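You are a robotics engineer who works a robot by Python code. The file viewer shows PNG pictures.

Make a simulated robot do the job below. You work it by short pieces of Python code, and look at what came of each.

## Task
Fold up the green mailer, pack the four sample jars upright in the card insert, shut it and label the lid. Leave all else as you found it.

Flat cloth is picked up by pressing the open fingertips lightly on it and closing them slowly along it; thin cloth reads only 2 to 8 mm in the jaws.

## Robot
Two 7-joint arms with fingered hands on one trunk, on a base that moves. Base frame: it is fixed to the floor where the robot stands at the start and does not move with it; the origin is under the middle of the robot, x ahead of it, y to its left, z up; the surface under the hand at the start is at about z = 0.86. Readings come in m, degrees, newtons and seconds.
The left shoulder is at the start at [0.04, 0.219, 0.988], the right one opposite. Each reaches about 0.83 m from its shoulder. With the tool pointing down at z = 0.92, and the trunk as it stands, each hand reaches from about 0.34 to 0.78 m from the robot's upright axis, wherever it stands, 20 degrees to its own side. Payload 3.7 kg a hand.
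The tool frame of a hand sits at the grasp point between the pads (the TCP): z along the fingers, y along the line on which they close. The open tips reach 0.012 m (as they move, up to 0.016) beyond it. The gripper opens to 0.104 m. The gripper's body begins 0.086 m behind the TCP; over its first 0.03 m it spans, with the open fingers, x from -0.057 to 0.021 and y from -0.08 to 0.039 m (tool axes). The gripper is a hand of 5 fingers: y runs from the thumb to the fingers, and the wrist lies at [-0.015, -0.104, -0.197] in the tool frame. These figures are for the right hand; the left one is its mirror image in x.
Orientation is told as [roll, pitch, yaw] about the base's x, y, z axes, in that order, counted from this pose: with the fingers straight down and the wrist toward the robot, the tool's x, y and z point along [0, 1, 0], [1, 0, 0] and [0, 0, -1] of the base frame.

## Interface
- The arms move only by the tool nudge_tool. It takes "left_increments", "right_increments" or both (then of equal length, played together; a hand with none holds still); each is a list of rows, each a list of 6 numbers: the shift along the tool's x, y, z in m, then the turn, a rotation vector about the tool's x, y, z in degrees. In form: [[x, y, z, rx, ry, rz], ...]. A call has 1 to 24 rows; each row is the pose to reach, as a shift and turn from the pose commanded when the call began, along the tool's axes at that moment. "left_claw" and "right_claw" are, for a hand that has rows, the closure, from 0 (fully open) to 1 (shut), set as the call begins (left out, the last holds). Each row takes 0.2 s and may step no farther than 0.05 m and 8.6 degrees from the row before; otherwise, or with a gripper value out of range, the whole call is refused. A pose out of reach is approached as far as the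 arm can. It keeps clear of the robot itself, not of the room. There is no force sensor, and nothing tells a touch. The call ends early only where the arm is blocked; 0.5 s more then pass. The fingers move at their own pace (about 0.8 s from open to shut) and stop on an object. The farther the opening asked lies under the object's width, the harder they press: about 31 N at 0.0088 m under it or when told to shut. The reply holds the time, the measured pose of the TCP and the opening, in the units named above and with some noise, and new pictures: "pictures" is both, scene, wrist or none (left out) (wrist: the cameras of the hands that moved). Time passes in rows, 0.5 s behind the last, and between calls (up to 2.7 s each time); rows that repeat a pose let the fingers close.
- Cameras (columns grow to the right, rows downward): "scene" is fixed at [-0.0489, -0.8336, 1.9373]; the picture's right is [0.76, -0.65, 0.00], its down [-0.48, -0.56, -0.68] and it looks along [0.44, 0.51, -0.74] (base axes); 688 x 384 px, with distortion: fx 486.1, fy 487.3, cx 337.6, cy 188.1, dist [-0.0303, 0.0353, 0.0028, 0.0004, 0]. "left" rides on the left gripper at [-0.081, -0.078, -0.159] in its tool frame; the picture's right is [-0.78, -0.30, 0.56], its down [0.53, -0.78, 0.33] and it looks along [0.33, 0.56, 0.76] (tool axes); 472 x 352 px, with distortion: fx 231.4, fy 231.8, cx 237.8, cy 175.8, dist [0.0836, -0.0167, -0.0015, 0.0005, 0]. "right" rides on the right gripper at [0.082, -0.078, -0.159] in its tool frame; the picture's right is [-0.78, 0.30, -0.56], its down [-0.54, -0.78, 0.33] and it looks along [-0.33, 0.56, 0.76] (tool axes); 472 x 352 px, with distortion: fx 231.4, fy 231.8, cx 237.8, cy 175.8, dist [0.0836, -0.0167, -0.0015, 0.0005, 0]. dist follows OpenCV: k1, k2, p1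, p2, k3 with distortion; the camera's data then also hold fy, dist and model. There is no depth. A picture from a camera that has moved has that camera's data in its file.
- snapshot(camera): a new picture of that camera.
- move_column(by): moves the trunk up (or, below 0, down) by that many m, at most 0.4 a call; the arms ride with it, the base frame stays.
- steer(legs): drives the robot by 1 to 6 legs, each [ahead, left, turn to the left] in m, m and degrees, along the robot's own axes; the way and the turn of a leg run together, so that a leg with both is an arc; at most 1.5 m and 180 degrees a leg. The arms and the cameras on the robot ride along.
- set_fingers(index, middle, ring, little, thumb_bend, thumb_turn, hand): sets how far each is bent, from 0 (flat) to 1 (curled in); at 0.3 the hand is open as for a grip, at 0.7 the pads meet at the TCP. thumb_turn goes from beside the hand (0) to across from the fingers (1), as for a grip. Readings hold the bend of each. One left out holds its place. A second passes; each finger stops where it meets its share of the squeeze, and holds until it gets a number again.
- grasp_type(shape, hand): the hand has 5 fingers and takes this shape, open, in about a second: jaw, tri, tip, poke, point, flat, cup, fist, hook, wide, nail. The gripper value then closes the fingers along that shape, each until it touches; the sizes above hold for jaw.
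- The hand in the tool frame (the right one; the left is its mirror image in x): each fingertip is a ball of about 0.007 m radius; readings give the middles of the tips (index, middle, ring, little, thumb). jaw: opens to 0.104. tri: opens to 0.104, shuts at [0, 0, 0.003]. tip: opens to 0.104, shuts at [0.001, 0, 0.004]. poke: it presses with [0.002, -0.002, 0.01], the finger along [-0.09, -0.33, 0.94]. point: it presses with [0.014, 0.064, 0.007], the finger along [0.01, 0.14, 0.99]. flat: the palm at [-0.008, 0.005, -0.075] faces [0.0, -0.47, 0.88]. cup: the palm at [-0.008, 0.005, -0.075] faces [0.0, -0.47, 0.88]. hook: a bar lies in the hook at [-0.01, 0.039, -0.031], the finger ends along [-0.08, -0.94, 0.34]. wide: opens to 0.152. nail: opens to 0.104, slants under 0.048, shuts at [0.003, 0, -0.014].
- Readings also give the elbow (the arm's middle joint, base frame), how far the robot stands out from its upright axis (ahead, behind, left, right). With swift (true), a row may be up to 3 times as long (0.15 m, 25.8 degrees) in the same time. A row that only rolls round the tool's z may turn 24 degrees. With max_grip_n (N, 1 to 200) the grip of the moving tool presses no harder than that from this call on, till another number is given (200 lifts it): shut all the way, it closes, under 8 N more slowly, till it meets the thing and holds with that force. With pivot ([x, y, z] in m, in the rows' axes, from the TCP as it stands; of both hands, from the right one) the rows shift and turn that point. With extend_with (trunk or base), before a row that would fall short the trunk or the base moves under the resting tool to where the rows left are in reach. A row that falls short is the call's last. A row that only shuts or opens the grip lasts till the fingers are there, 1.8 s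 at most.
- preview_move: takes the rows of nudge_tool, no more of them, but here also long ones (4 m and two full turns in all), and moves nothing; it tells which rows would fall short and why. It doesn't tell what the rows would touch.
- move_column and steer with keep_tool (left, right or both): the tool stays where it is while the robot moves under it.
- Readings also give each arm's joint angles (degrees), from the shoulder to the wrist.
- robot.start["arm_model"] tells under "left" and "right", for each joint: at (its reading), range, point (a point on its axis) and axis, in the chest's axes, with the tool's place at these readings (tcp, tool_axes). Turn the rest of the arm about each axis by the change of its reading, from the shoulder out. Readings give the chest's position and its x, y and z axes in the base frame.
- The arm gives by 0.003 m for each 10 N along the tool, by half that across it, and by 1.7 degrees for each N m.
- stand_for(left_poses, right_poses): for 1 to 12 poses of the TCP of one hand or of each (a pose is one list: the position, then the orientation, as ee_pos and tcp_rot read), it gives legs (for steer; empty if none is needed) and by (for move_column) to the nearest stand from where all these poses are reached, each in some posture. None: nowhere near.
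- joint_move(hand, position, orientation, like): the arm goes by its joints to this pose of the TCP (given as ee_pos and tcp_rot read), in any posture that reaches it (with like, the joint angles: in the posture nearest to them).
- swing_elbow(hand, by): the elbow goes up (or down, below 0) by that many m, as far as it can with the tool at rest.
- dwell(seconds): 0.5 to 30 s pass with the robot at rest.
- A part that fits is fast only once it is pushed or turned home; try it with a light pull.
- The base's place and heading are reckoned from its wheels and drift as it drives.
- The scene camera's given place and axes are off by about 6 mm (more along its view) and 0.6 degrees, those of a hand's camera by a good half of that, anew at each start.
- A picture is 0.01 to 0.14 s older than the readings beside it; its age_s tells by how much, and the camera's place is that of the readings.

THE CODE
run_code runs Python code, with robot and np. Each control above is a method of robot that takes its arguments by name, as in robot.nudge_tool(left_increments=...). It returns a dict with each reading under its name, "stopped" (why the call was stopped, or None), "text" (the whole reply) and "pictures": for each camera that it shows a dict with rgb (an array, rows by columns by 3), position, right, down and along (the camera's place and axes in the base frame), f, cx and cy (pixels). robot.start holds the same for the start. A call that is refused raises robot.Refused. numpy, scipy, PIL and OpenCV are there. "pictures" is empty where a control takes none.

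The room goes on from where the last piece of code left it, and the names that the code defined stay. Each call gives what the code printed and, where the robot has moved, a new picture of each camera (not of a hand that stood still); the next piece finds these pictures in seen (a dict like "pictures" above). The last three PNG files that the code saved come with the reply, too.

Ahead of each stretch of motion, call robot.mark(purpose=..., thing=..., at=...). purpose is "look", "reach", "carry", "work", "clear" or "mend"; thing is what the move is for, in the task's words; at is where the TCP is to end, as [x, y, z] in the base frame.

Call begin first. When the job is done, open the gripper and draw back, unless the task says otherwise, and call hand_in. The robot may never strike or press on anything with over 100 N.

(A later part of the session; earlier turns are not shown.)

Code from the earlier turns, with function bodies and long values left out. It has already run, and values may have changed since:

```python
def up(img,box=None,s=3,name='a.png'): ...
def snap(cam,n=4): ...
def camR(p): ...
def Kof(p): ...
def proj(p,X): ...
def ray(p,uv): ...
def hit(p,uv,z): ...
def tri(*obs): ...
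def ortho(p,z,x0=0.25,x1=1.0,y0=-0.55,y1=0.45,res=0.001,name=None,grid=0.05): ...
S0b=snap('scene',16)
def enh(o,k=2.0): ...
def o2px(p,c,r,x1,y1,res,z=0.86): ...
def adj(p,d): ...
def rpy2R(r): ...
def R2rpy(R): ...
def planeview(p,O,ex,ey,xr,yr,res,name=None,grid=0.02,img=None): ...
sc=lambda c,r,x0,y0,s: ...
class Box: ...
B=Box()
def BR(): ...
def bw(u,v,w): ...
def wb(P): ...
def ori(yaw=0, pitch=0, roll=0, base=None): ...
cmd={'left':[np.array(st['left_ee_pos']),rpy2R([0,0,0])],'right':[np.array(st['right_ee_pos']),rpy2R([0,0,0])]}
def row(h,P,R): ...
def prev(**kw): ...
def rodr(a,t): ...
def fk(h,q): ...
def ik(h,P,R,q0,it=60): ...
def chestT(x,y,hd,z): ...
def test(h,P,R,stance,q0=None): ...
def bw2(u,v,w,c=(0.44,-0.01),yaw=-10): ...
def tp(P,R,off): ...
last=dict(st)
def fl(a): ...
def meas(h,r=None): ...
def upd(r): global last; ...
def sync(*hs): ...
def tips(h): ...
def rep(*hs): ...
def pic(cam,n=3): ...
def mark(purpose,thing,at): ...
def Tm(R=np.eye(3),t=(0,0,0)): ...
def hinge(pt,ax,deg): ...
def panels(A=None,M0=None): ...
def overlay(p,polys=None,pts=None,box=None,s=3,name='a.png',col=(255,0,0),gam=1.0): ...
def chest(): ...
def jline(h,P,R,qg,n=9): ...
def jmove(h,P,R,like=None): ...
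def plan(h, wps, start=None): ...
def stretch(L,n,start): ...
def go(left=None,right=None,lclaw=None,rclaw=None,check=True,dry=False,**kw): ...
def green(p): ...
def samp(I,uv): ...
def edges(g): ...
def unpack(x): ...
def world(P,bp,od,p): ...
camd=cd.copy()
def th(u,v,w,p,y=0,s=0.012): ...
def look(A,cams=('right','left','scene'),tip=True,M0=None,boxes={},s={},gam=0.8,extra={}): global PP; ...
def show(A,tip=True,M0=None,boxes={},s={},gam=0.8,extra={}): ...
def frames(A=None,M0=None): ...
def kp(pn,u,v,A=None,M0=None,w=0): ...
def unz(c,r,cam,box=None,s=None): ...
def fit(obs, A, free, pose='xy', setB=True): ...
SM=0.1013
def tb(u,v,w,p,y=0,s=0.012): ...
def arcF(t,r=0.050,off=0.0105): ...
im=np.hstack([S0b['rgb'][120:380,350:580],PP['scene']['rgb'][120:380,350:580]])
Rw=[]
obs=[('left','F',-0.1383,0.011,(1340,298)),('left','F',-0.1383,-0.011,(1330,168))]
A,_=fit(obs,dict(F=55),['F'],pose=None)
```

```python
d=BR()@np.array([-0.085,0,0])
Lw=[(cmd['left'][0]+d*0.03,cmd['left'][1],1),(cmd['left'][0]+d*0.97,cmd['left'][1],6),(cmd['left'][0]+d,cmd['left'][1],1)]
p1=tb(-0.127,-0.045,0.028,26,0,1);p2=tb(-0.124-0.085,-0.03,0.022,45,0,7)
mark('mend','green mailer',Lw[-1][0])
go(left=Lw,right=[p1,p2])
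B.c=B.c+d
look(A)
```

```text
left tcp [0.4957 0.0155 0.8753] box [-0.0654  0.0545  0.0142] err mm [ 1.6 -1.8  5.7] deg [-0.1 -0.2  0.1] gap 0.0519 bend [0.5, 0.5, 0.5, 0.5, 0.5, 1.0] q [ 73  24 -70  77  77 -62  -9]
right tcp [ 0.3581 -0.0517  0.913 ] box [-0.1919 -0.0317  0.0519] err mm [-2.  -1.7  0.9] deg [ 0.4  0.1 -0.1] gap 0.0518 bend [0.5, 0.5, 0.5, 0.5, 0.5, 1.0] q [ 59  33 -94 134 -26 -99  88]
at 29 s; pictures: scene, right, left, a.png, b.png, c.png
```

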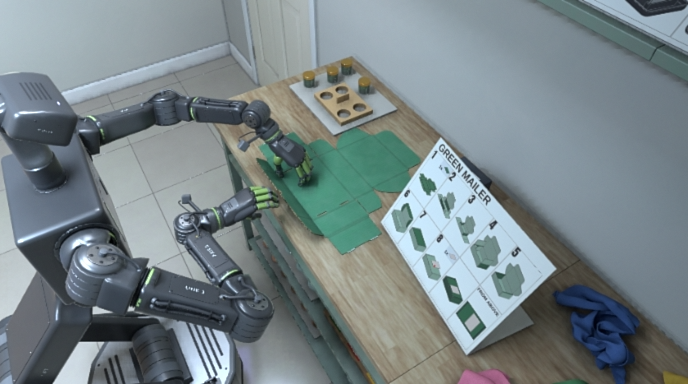

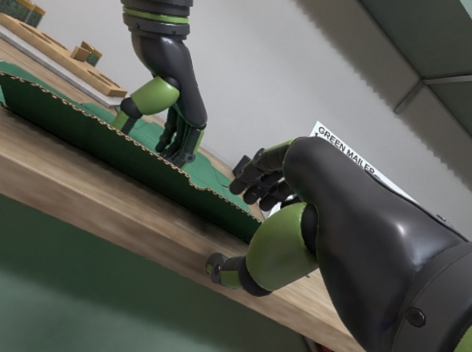

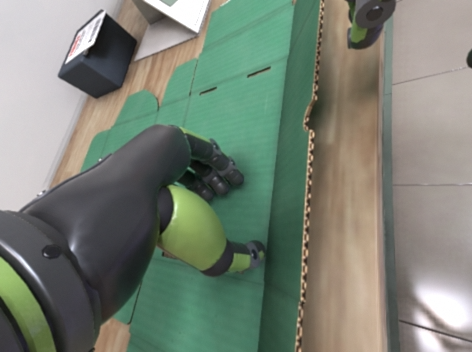

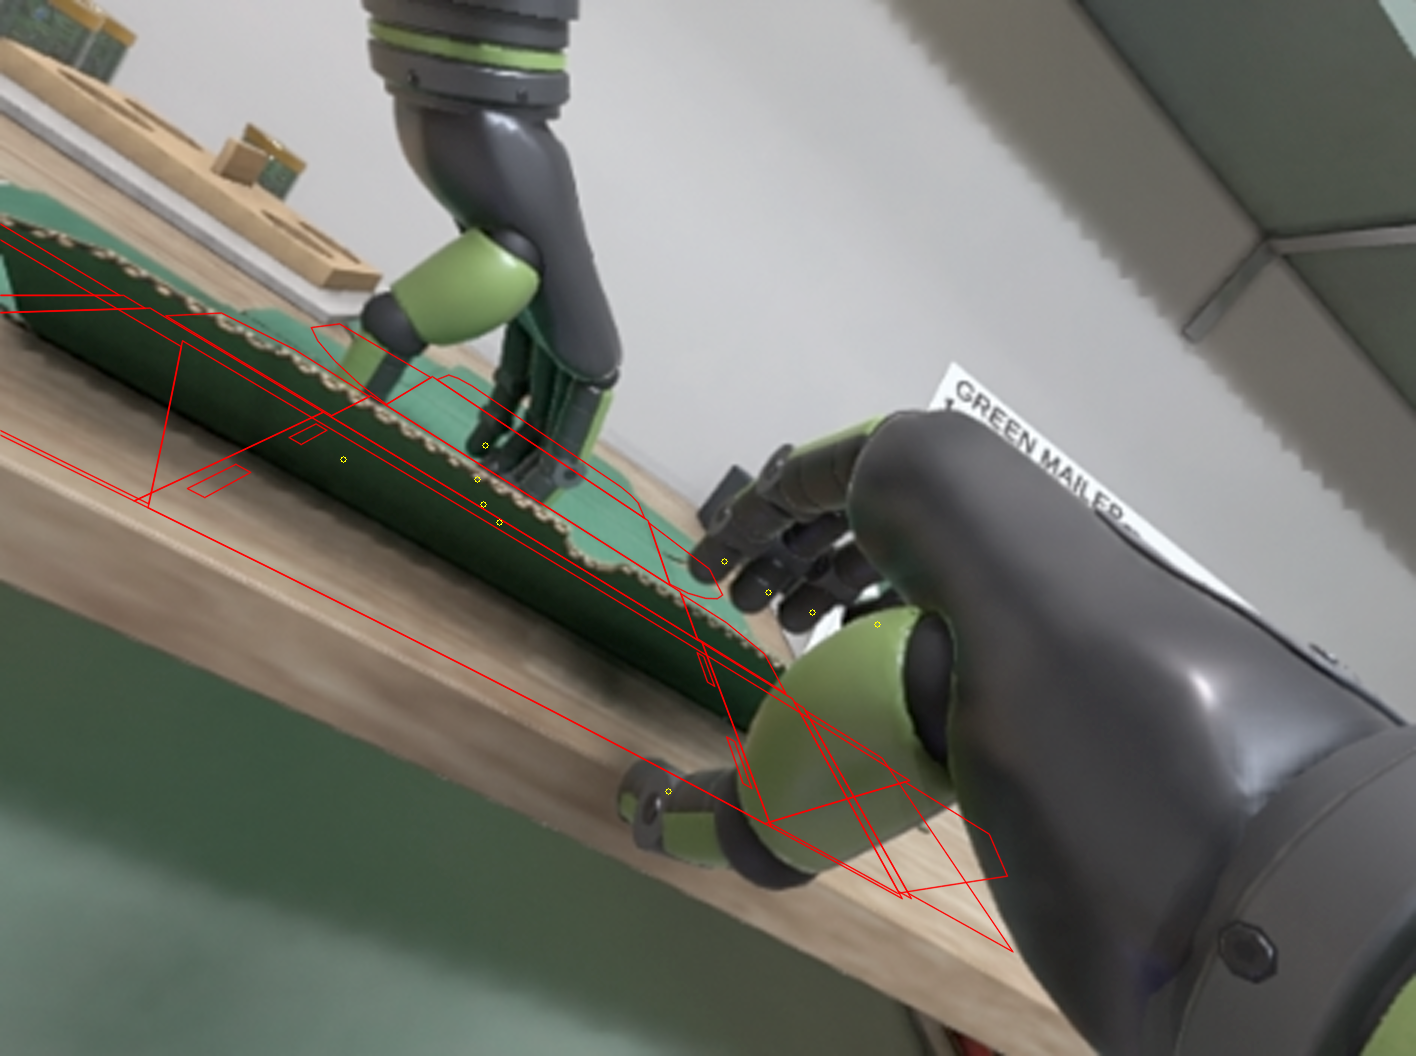

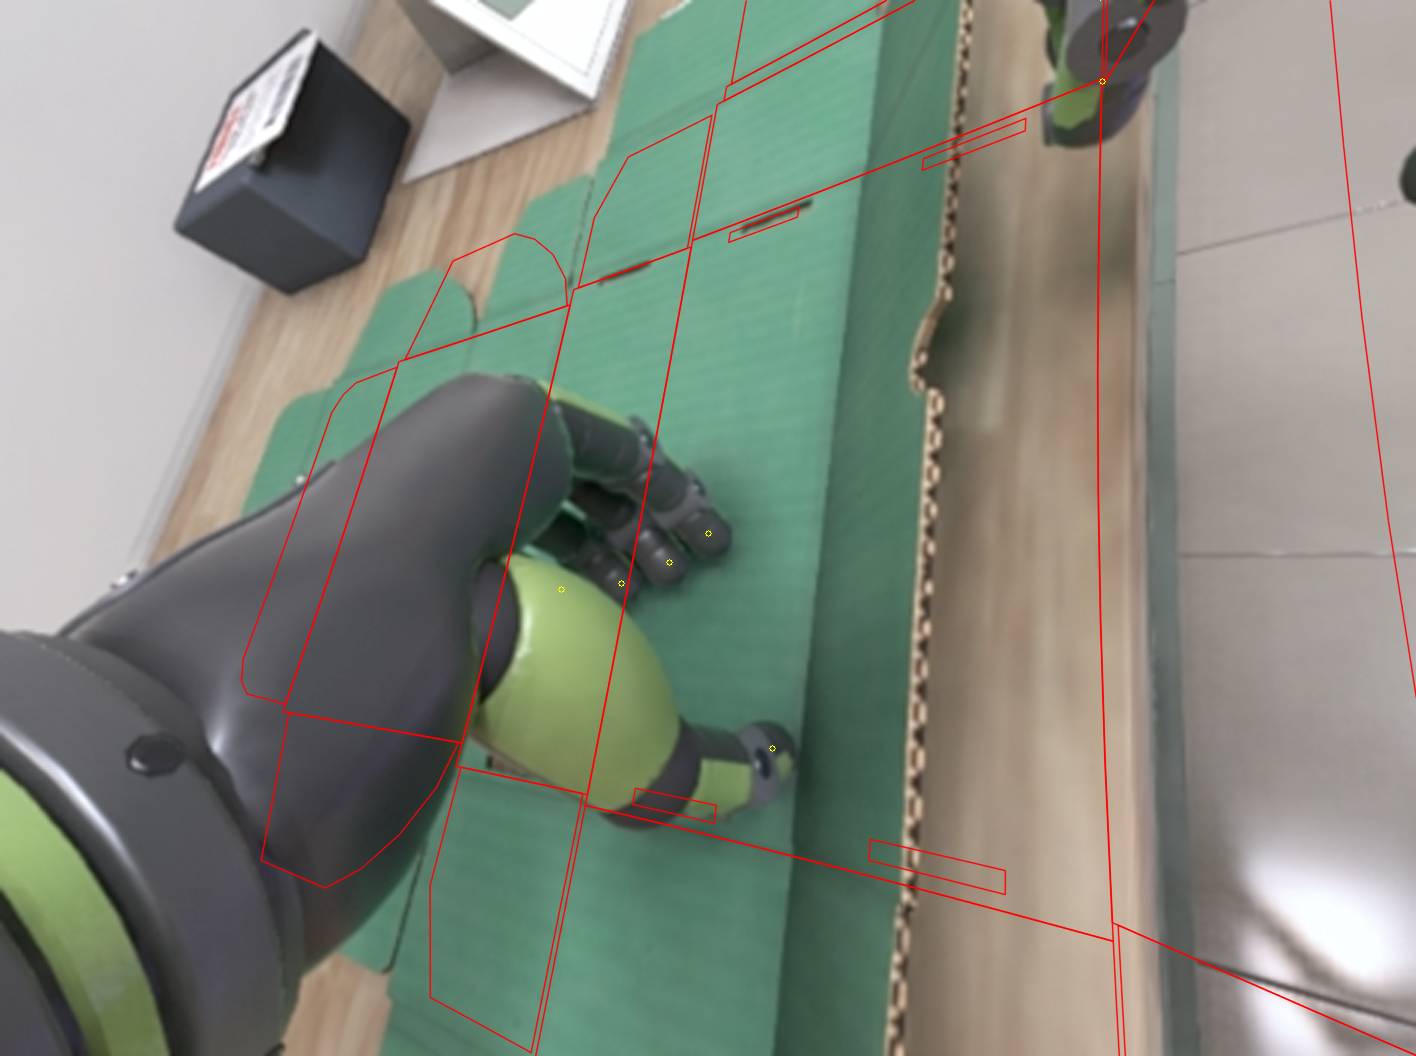

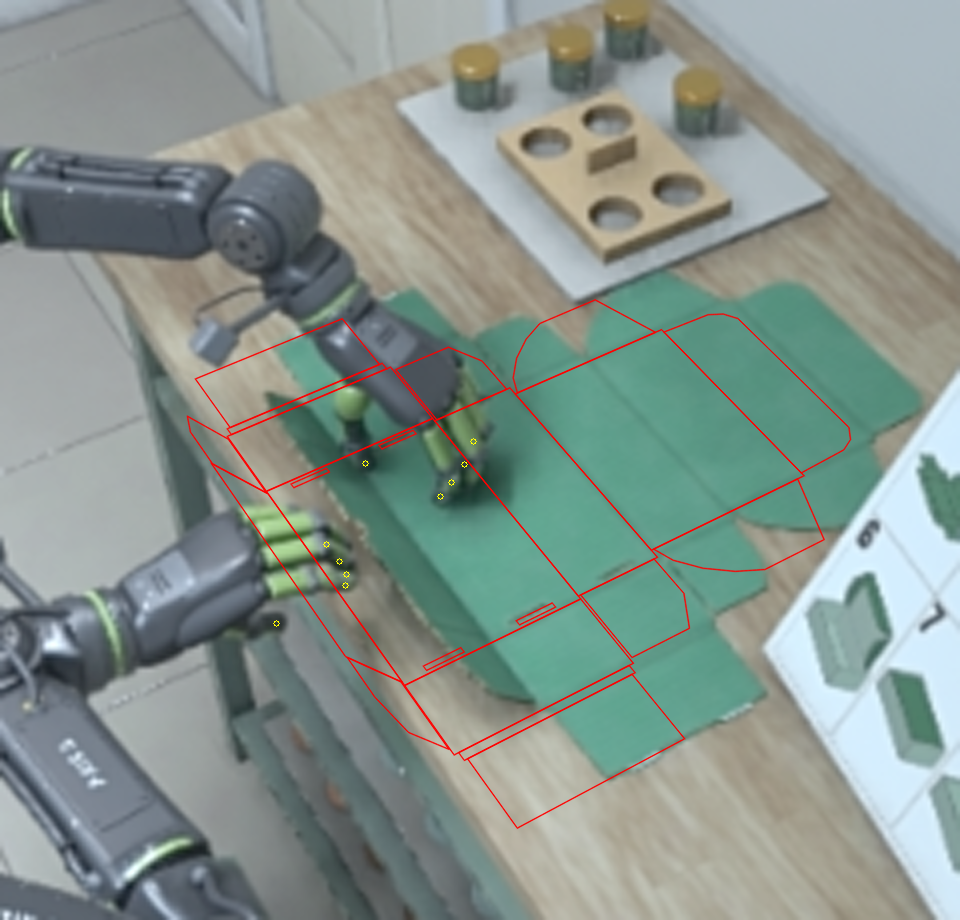

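```python
B.c=B.c-0.75*d
obs=[('left','base',0.052,-SM,(601,282)),('left','base',0.0231,-SM,(649,264)),('left','base',-0.0231,-SM,(742,229)),('left','base',-0.052,-SM,(811,203)),('left','base',0.052,SM,(488,762)),('left','eKL',0.0735,0.1714,(386,970)),
('left','F',-0.1383,0.011,(928,392)),('left','F',-0.1383,-0.011,(940,294)),('right','F',-0.1383,0.011,(570,522)),('right','F',-0.1383,-0.011,(622,567)),('scene','iR',-0.0667,-0.2481,(609,777)),('scene','iR',0.0667,-0.2481,(767,692))]
A,_=fit(obs,dict(F=45),['F']);show(A)
print(np.round([wb(t) for t in tips('right')],4));print(np.round([wb(t) for t in tips('left')],4))
```

```text
d [ 5.9 -2.2 -0.2  0.  -0.  -0. ] {'F': 45.6} res [0.2 0.5 0.9 1.2 1.5 2.1 0.8 2.4 3.1 2.4 1.4 1.1]
B [ 0.5375 -0.0469  0.8611] -8.45
[[-0.1508 -0.0248  0.0731]
 [-0.1502 -0.043   0.0727]
 [-0.1524 -0.0584  0.0758]
 [-0.1601 -0.0739  0.0855]
 [-0.1982 -0.0313  0.0261]]
[[-0.0382  0.0245  0.0109]
 [-0.024   0.0334  0.0097]
 [-0.0085  0.0411  0.0137]
 [ 0.0036  0.0466  0.0269]
 [-0.0698  0.0842  0.0111]]
at 29 s; pictures: a.png, b.png, c.png
```

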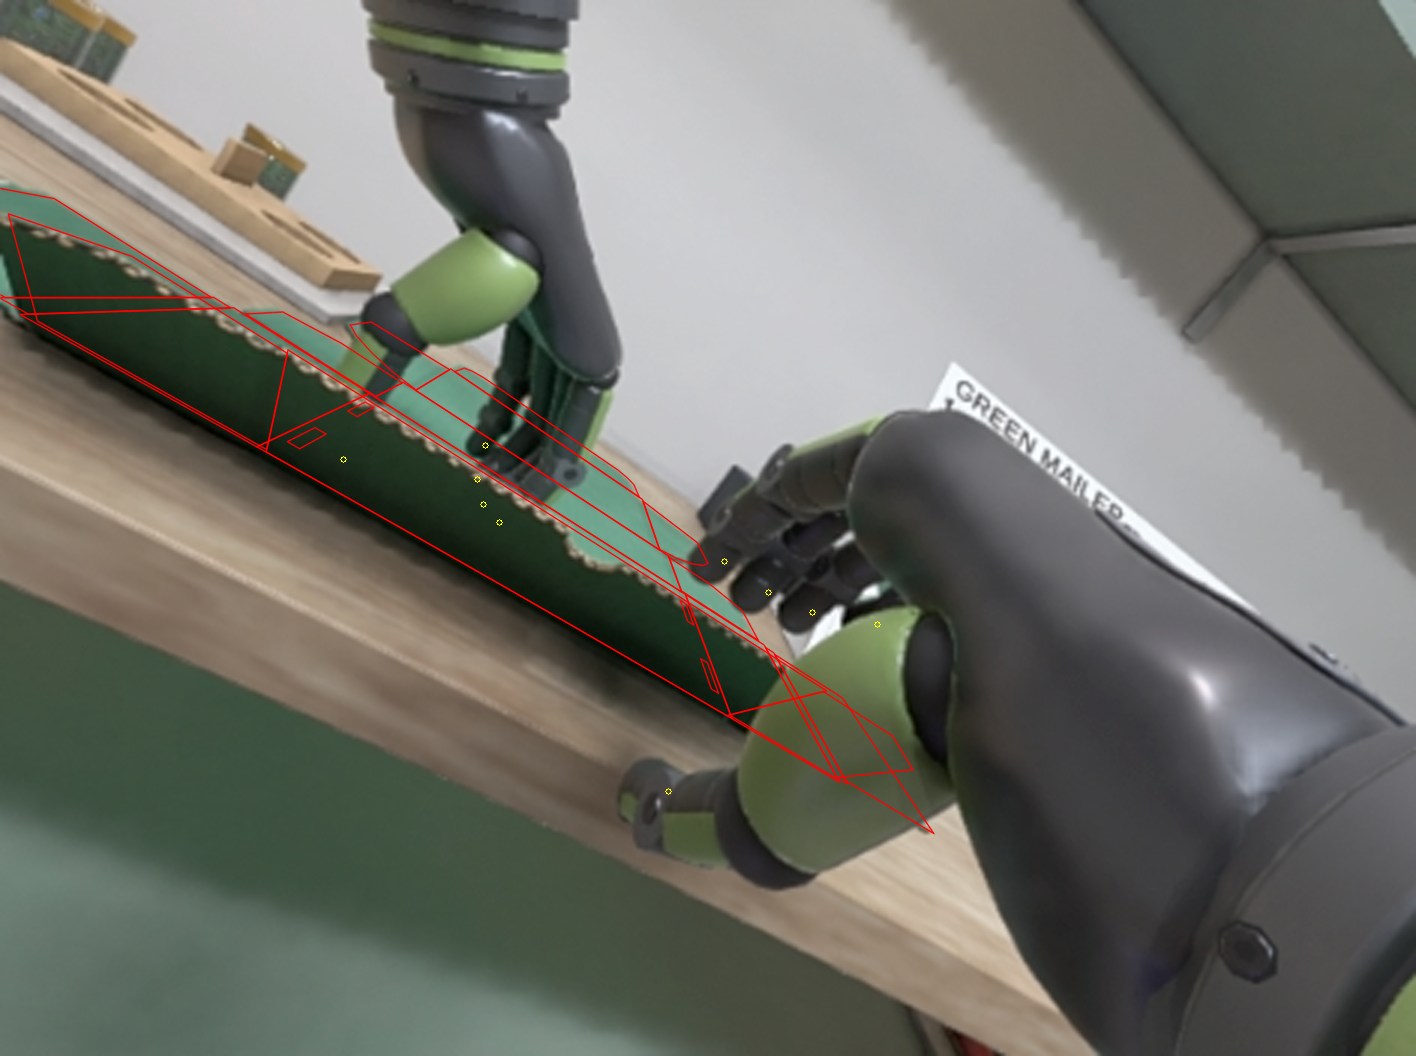

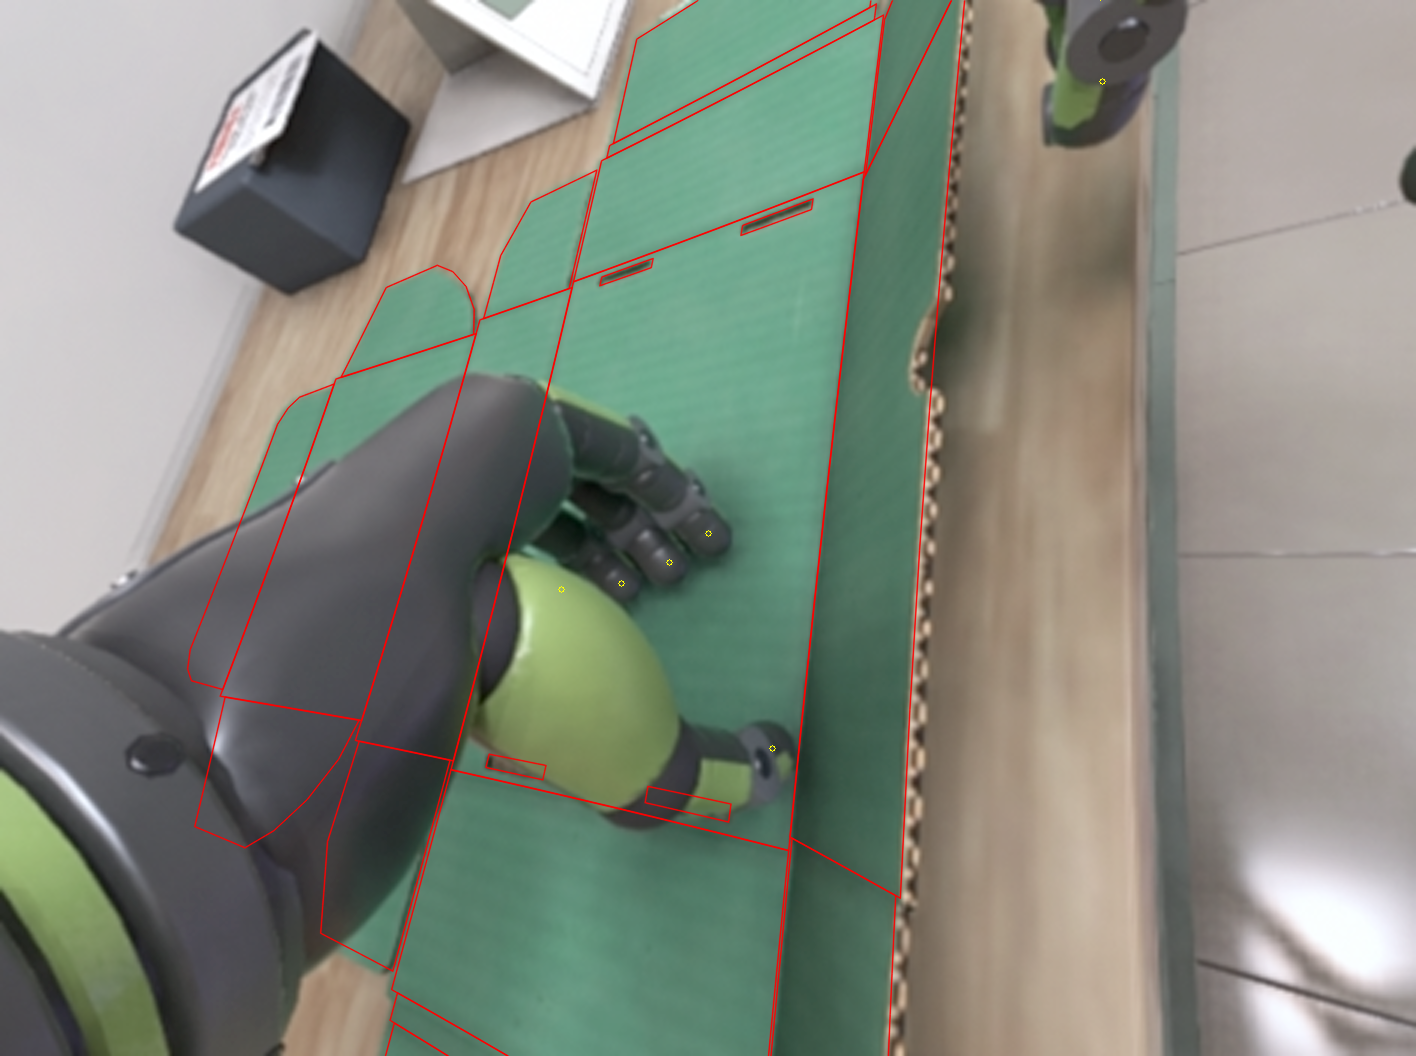

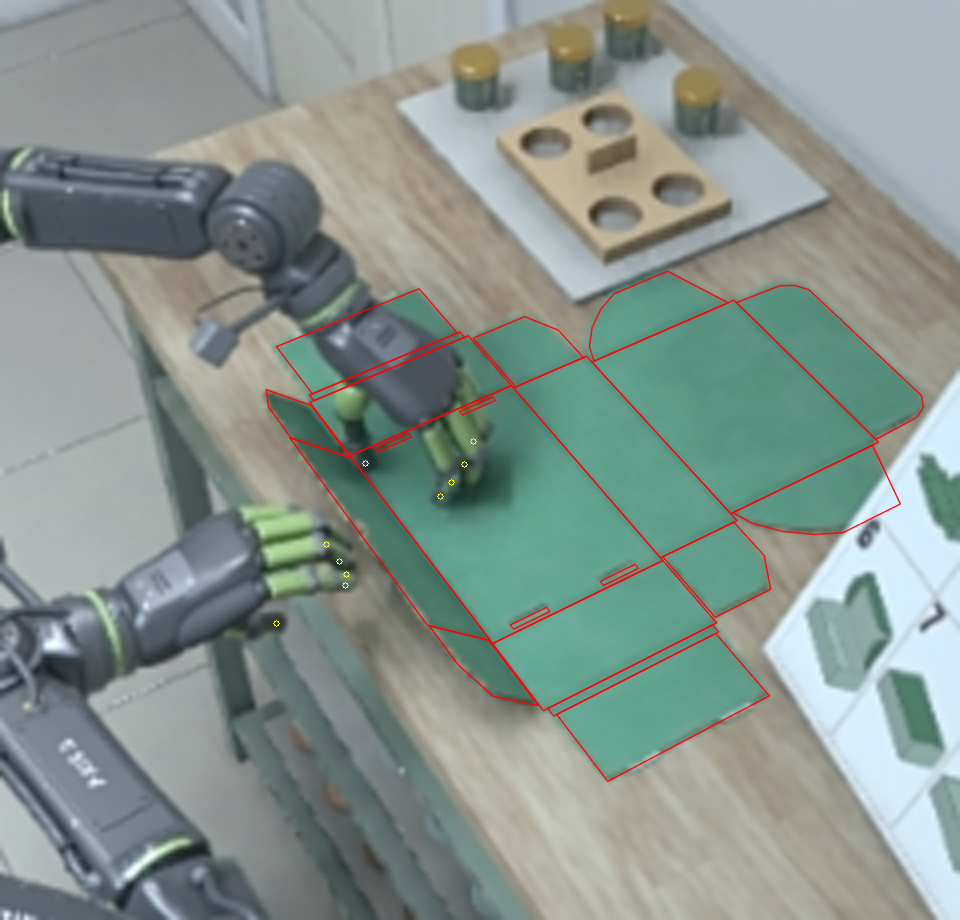

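```python
RLh=ori(-60,0);Lh=bw(0.034,0.062,0.0045)
Lw=[(cmd['left'][0]+[0.004,0,0.018],cmd['left'][1],2),(bw(0.034,0.062,0.025),RLh,4),(Lh,RLh,4)]
u,w=arcF(46,off=0.016)
Rw=[tb(u-0.02,-0.035,w-0.002,50,5,6),tb(u,-0.035,w,50,5,4)]
mark('reach','base and front wall of the mailer',Rw[-1][0])
go(left=Lw,right=Rw)
Rw=[]
for t in (50,58,66,74,82,90,98,106,114,122,129,135,140):
    u,w=arcF(t);p=np.interp(t,[50,60,95,140],[50,47,28,24]);Rw.append(tb(u,-0.035,w,p,5,1))
mark('work','front wall of the mailer',Rw[-1][0])
go(right=Rw);rep('left')
look(dict(F=140))
```

```text
left tcp [0.5809 0.0079 0.8746] box [0.0349 0.0606 0.0135] err mm [ 0.9 -1.4  9. ] deg [ 0.2 -0.1  0.2] gap 0.0527 bend [0.5, 0.5, 0.5, 0.5, 0.5, 1.0] q [ 78   8 -65  40  84 -63 -35]
right tcp [ 0.4299 -0.0644  0.9181] box [-0.1038 -0.0331  0.057 ] err mm [-2.5  0.5  1.6] deg [0.1 0.2 0.1] gap 0.0518 bend [0.5, 0.5, 0.5, 0.5, 0.5, 1.0] q [ 62  37 -92 122 -26 -80  94]
right tcp [ 0.5196 -0.077   0.924 ] box [-0.0133 -0.0324  0.0629] err mm [-1.4  0.2  2.5] deg [-0.1  0.1 -0.1] gap 0.0502 bend [0.5, 0.5, 0.5, 0.5, 0.52, 1.0] q [ 77  30 -84  99  22 -66  74]
left tcp [0.5811 0.0059 0.8745] box [0.0354 0.0586 0.0134] err mm [ 1.4 -3.4  8.9] deg [-0.3 -0.5  0.1] gap 0.0511 bend [0.5, 0.5, 0.5, 0.5, 0.5, 1.0] q [ 77   8 -65  40  84 -62 -35]
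at 34 s; pictures: scene, right, left, a.png, b.png, c.png
```

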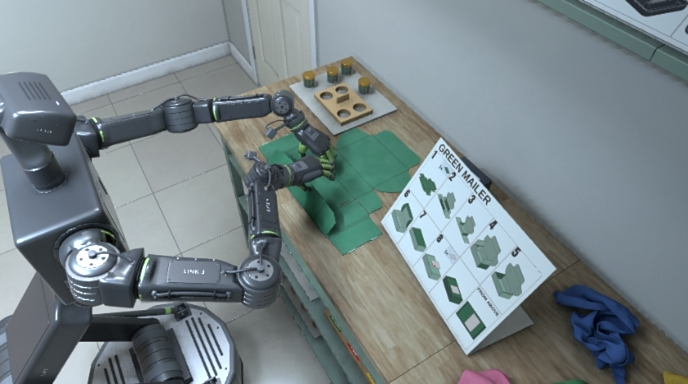

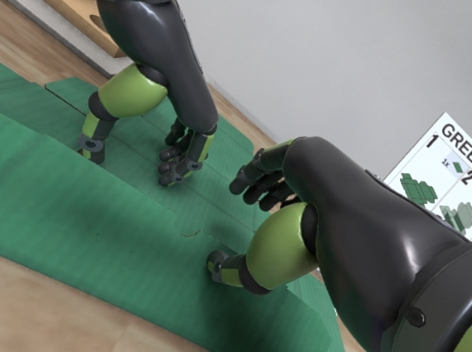

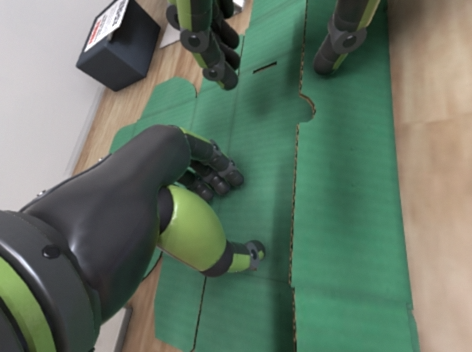

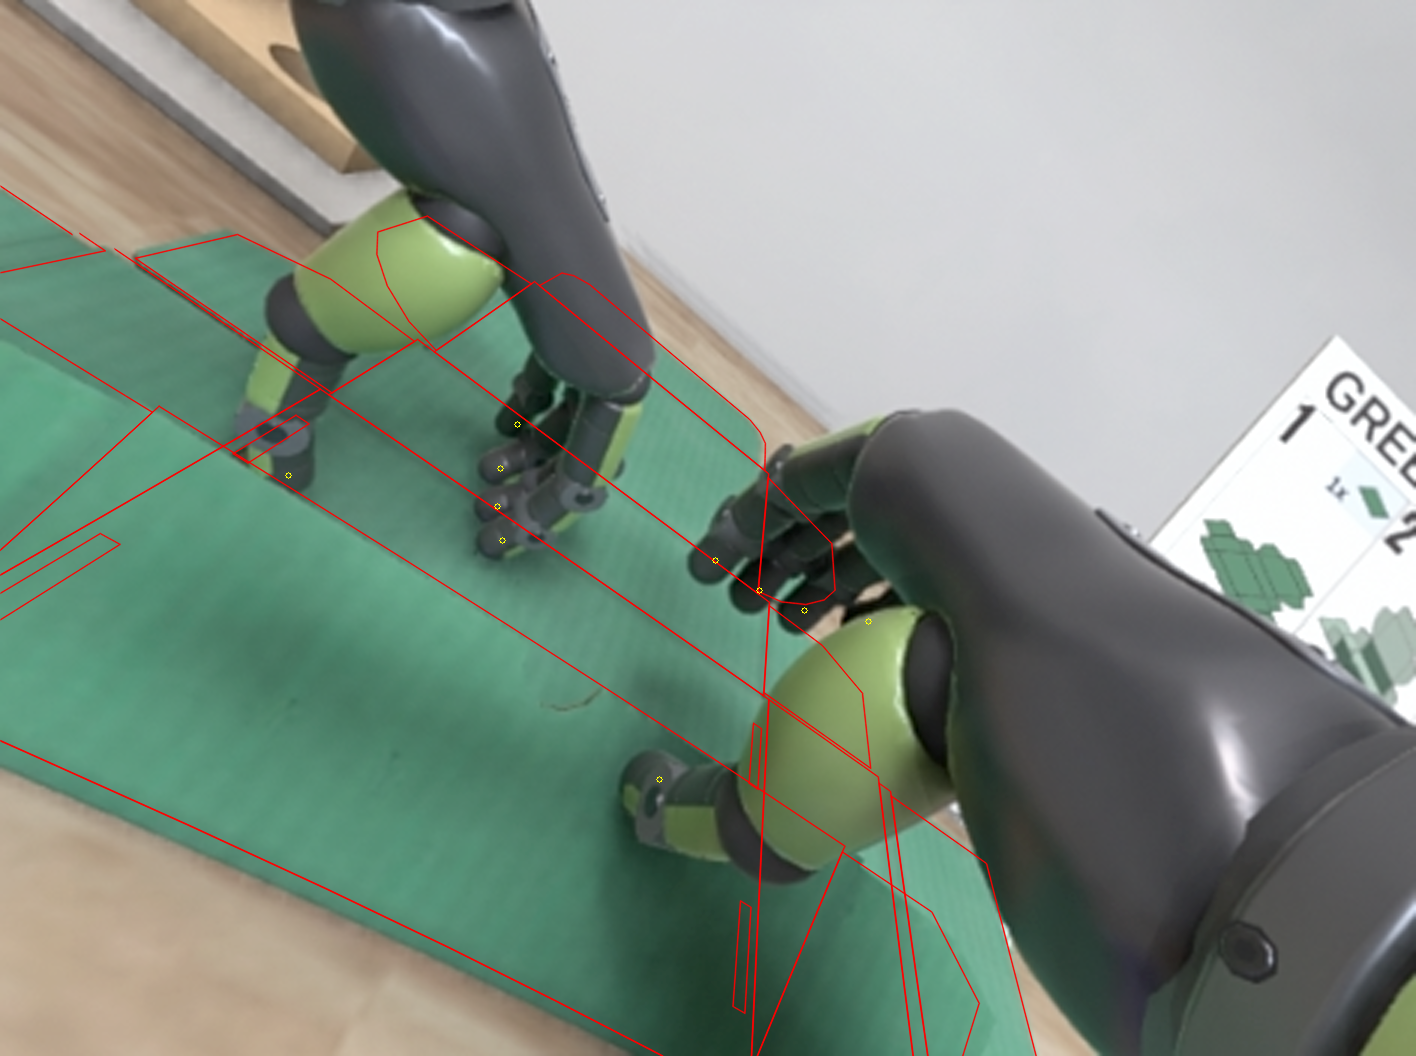

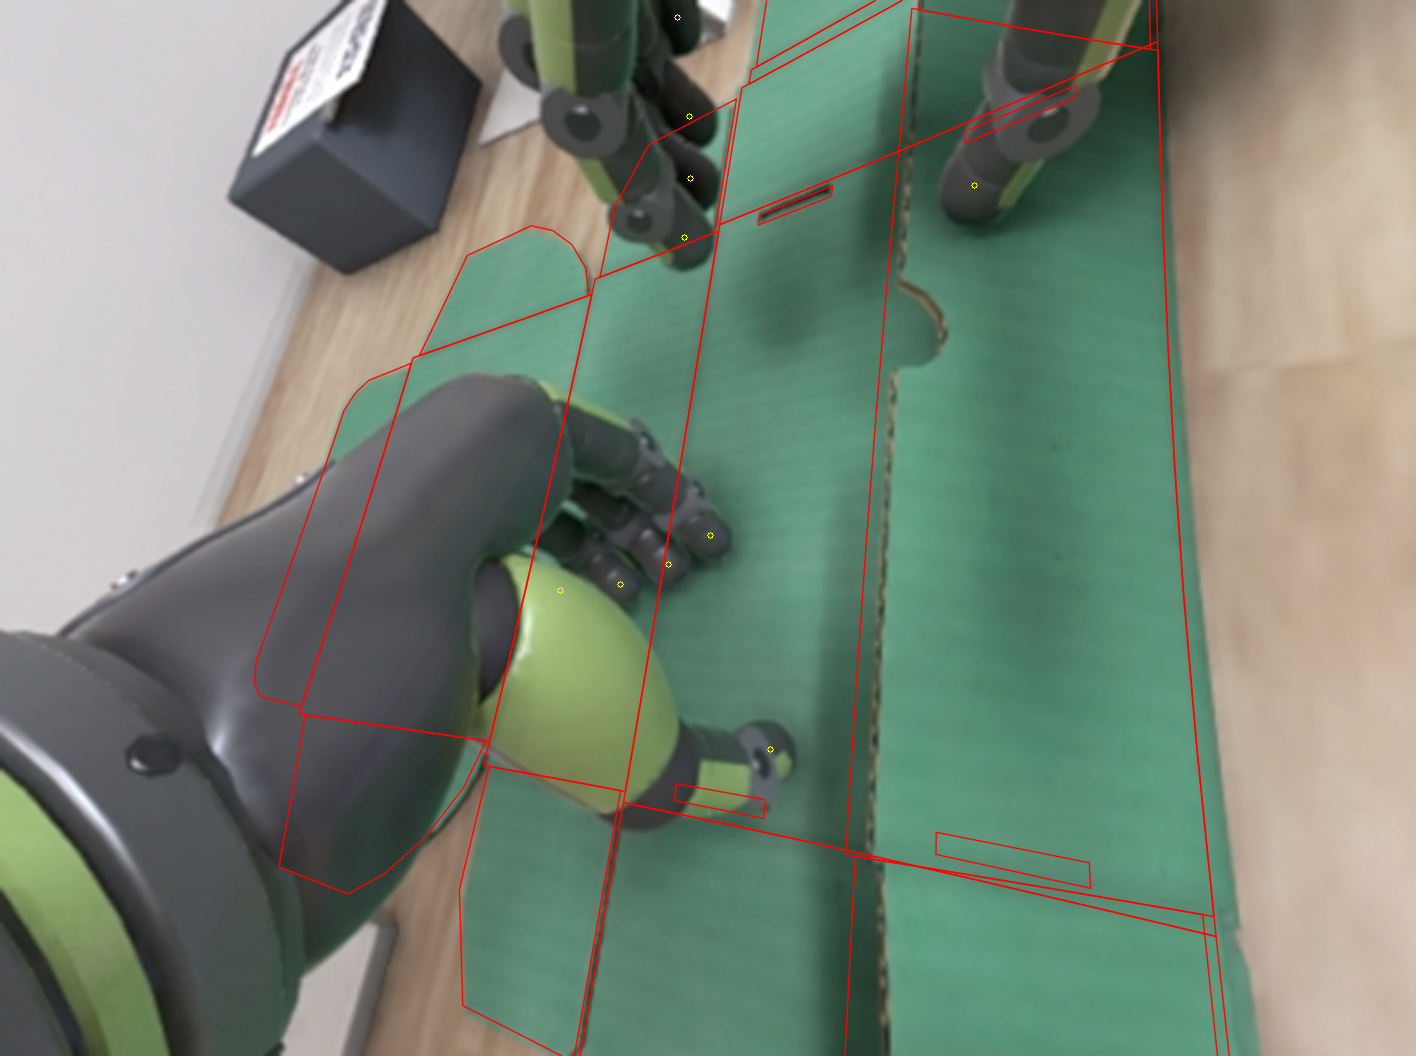

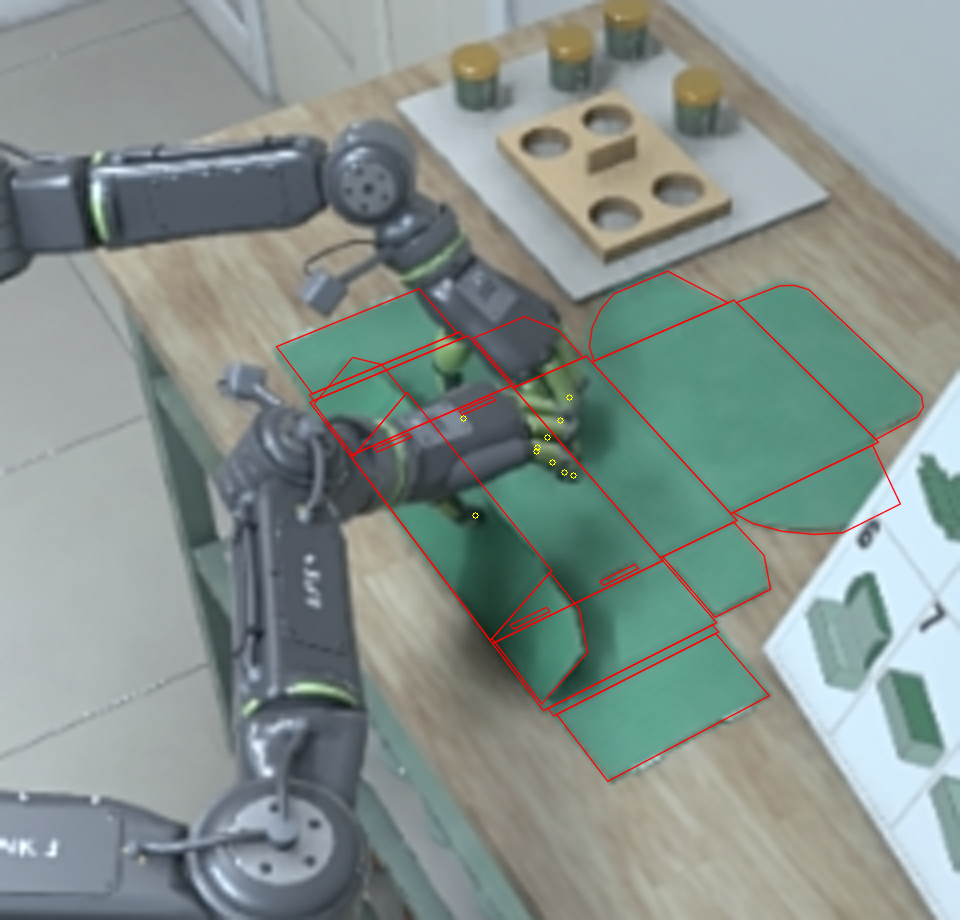

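```python
A,_=fit([('left','F',-0.1383,0.011,(891,372)),('left','F',-0.1383,-0.011,(897,283)),('left','F',-0.1383,0.1046,(867,852))],dict(F=135),['F'],pose=None)
Rw=[]
for t,p in ((126,24),(110,24),(94,22),(78,20),(66,18),(56,16)):
    u,w=arcF(t,r=0.047);Rw.append(tb(u,-0.03,max(w,0.034),p,np.interp(t,[56,126],[0,5]),1))
mark('reach','front wall of the mailer',Rw[-1][0])
go(right=Rw);rep('left')
look(dict(F=80))
```

```text
d [ 0. -0.  0.  0.  0.  0.] {'F': 131.4} res [2.  2.3 4. ]
right tcp [ 0.4572 -0.0662  0.9114] box [-0.0766 -0.0309  0.0503] err mm [-0.8 -0.9  0.2] deg [-0.1  0.2  0.1] gap 0.0521 bend [0.5, 0.5, 0.5, 0.5, 0.5, 1.0] q [ 77  30 -83 109  28 -81  78]
left tcp [0.5812 0.006  0.8745] box [0.0355 0.0588 0.0134] err mm [ 1.5 -3.2  8.9] deg [-0.1 -0.3  0. ] gap 0.0511 bend [0.5, 0.5, 0.5, 0.5, 0.5, 1.0] q [ 77   8 -65  40  84 -63 -35]
at 36 s; pictures: scene, right, a.png, b.png, c.png
```

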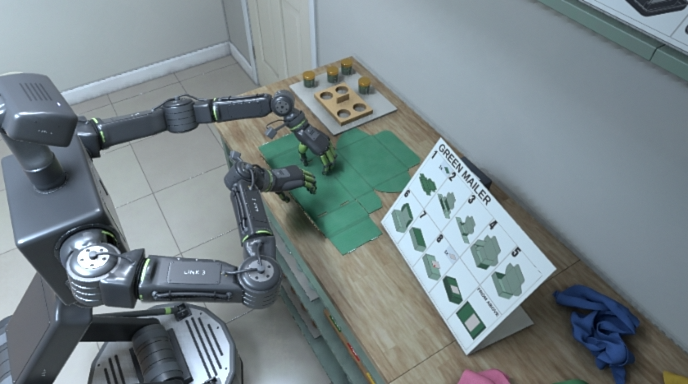

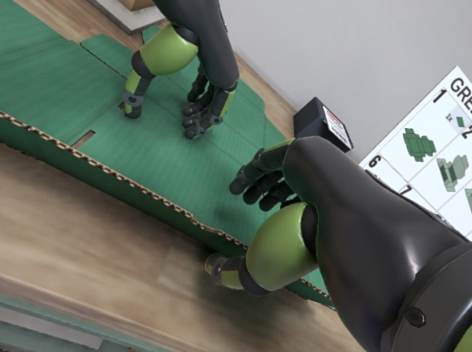

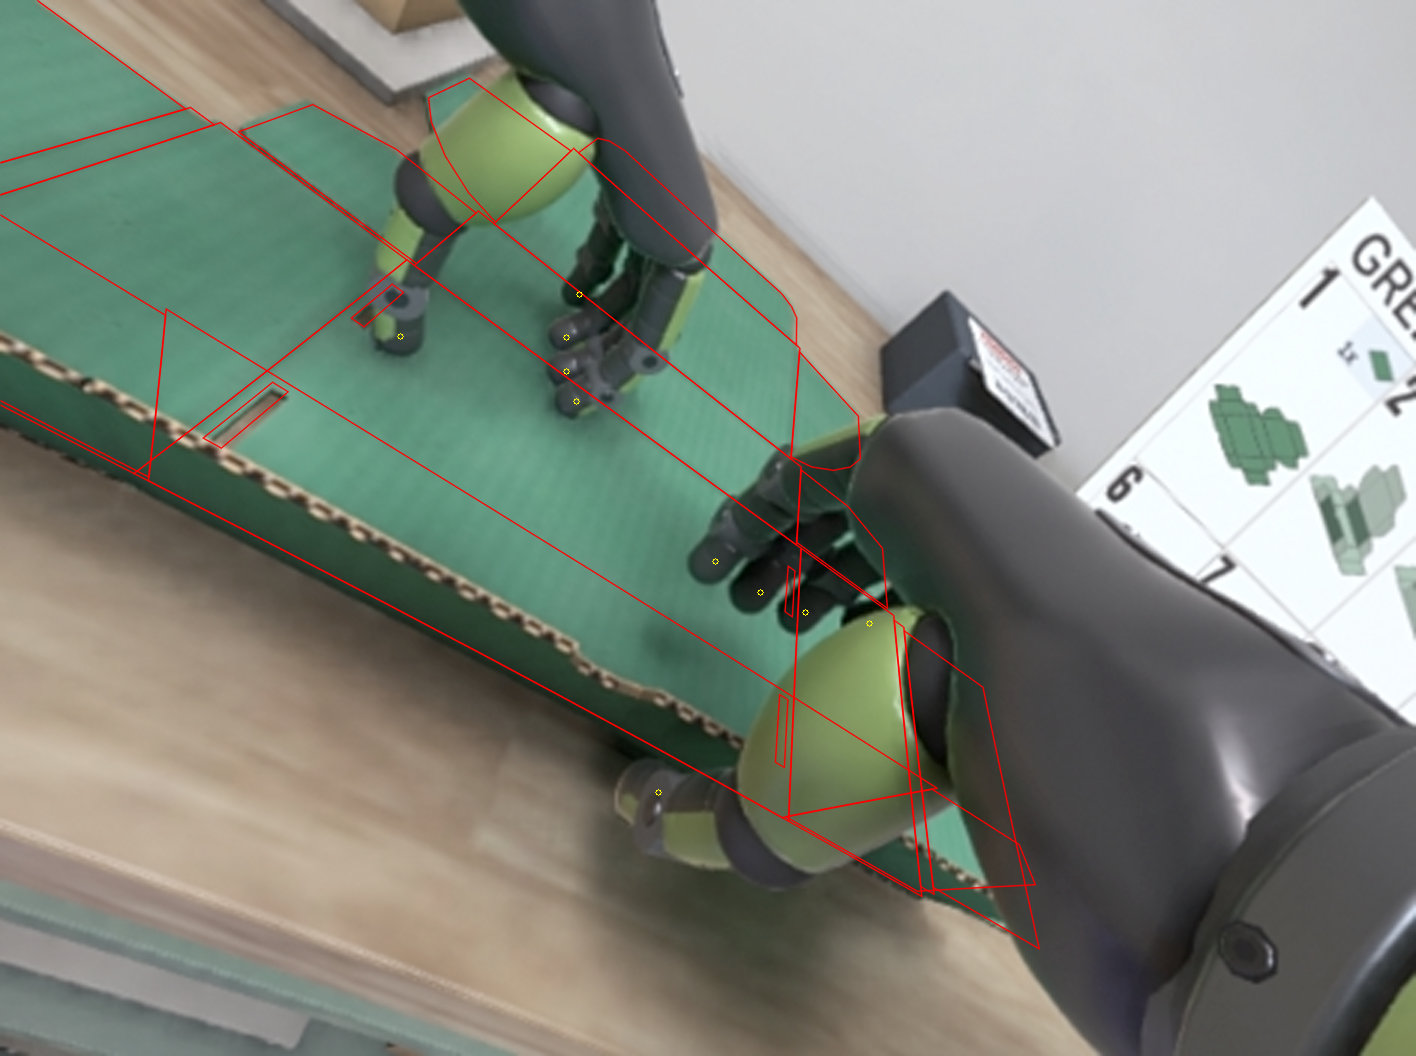

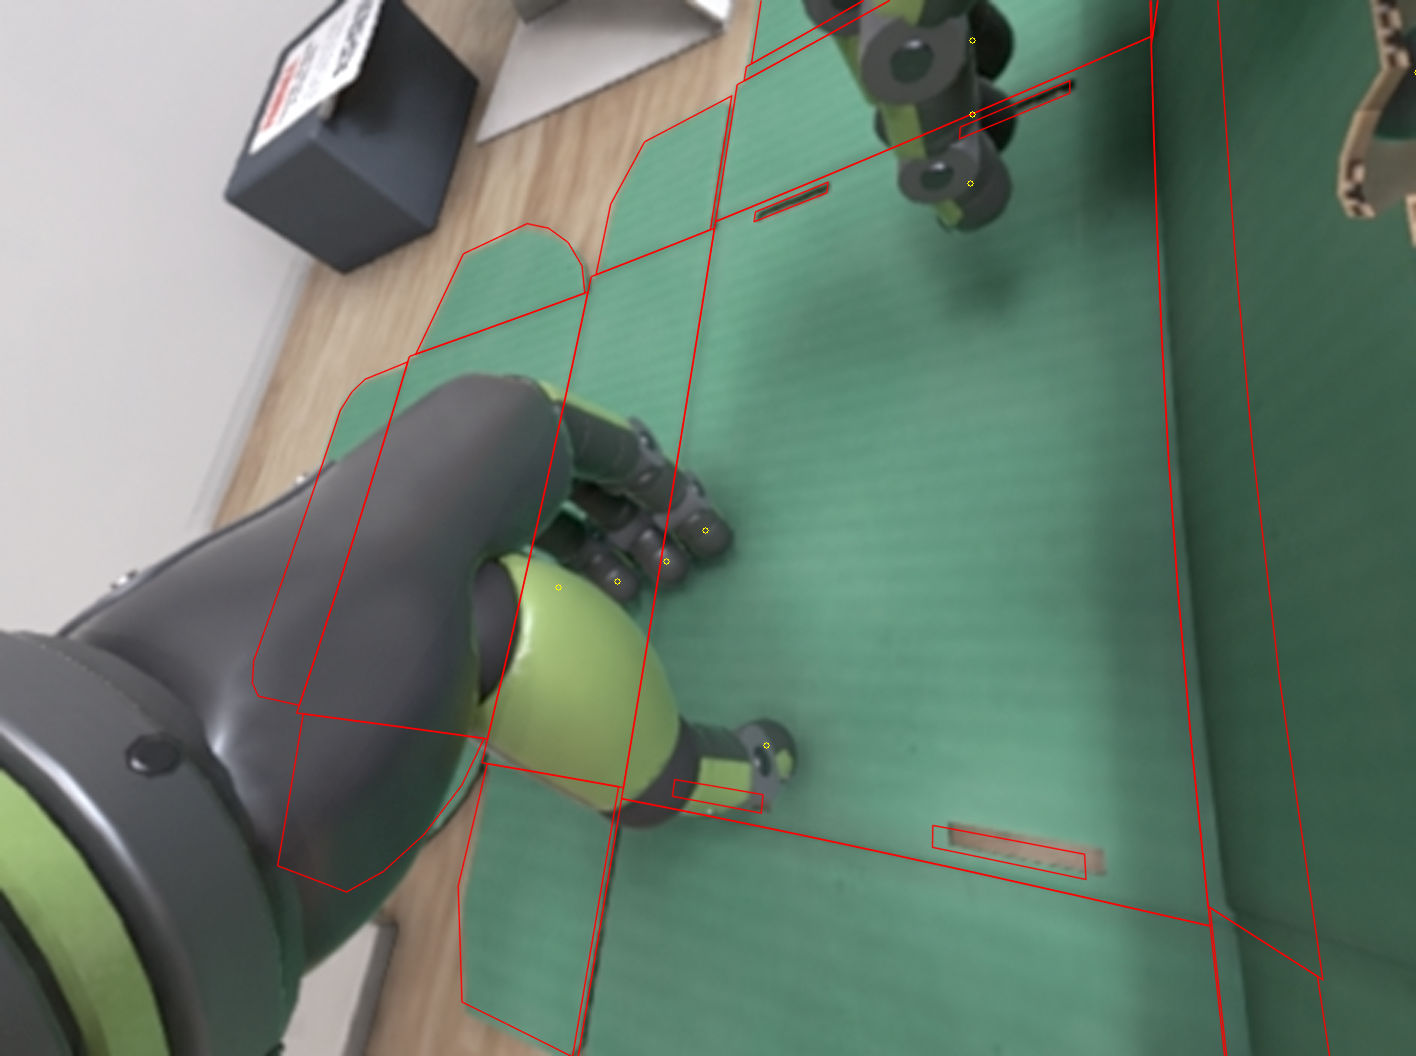

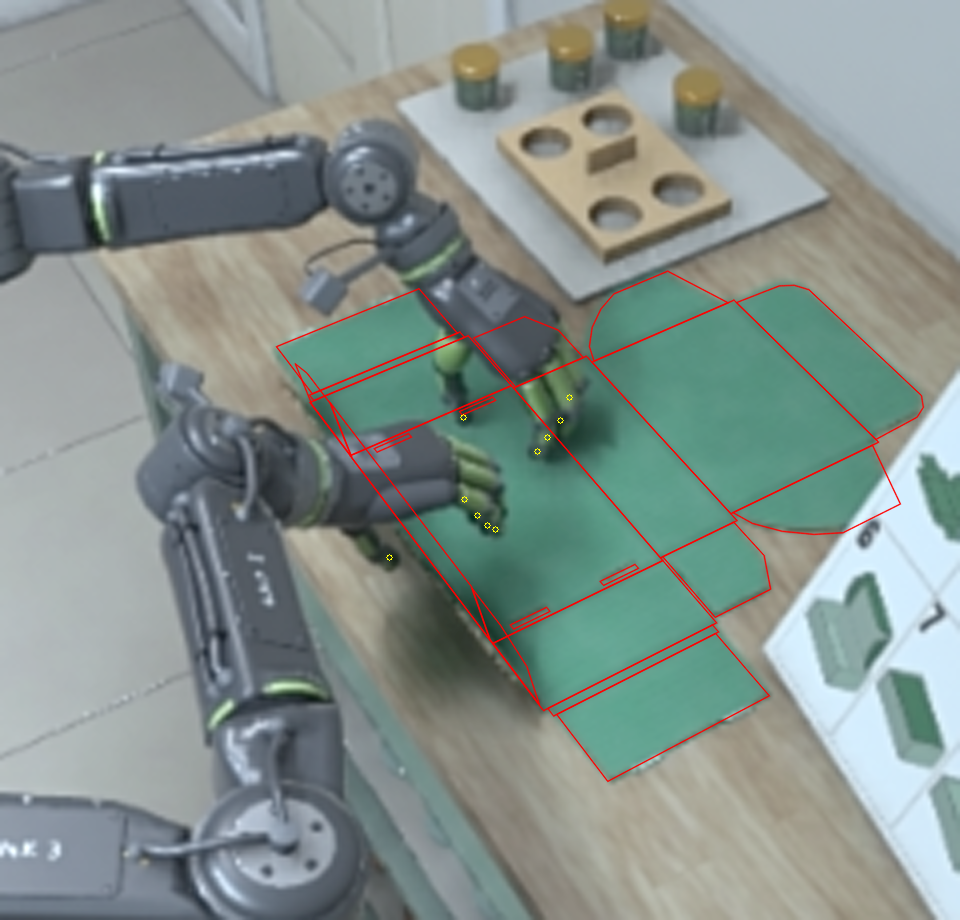

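```python
obs=[('left','base',0.052,-SM,(758,216)),('left','base',0.0231,-SM,(829,187)),('left','base',-0.052,-SM,(1075,85)),('left','base',-0.052,SM,(1103,862)),('left','base',-0.0231,SM,(950,833)),('right','base',-0.0231,SM,(280,394)),
('left','F',-0.1383,0.011,(1409,200)),('left','F',-0.1383,-0.011,(1384,58)),('right','F',-0.1383,0.011,(578,645)),('right','F',-0.1383,-0.011,(657,690))]
A,_=fit(obs,dict(F=65),['F'])
print(np.round([wb(t) for t in tips('right')],4),last['right_fingertips']);print(wb(kp('F',-0.1383,-0.03,A,w=-0.003)))
up(PP['right']['rgb'],(150,190,290,310),8,'a.png');up(PP['scene']['rgb'],(255,170,335,240),12,'b.png')
```

```text
d [-2.7  0.2  0.5  0.   0.   0. ] {'F': 66.8} res [0.5 0.4 0.1 0.6 0.3 1.4 1.2 3.7 0.9 0.8]
B [ 0.5348 -0.0468  0.8611] -8.0
[[-0.0411 -0.0238  0.0562]
 [-0.0409 -0.042   0.0557]
 [-0.0413 -0.0574  0.0596]
 [-0.0434 -0.0728  0.0719]
 [-0.1058 -0.0296  0.0387]] [[0.0064, 0.0333, 0.0033], [-0.0118, 0.0335, 0.0039], [-0.0272, 0.0342, 0.0001], [-0.0426, 0.0356, -0.0123], [0.0003, -0.0336, 0.0025]]
[-0.10056264 -0.03        0.06022128]
at 36 s; pictures: a.png, b.png
```

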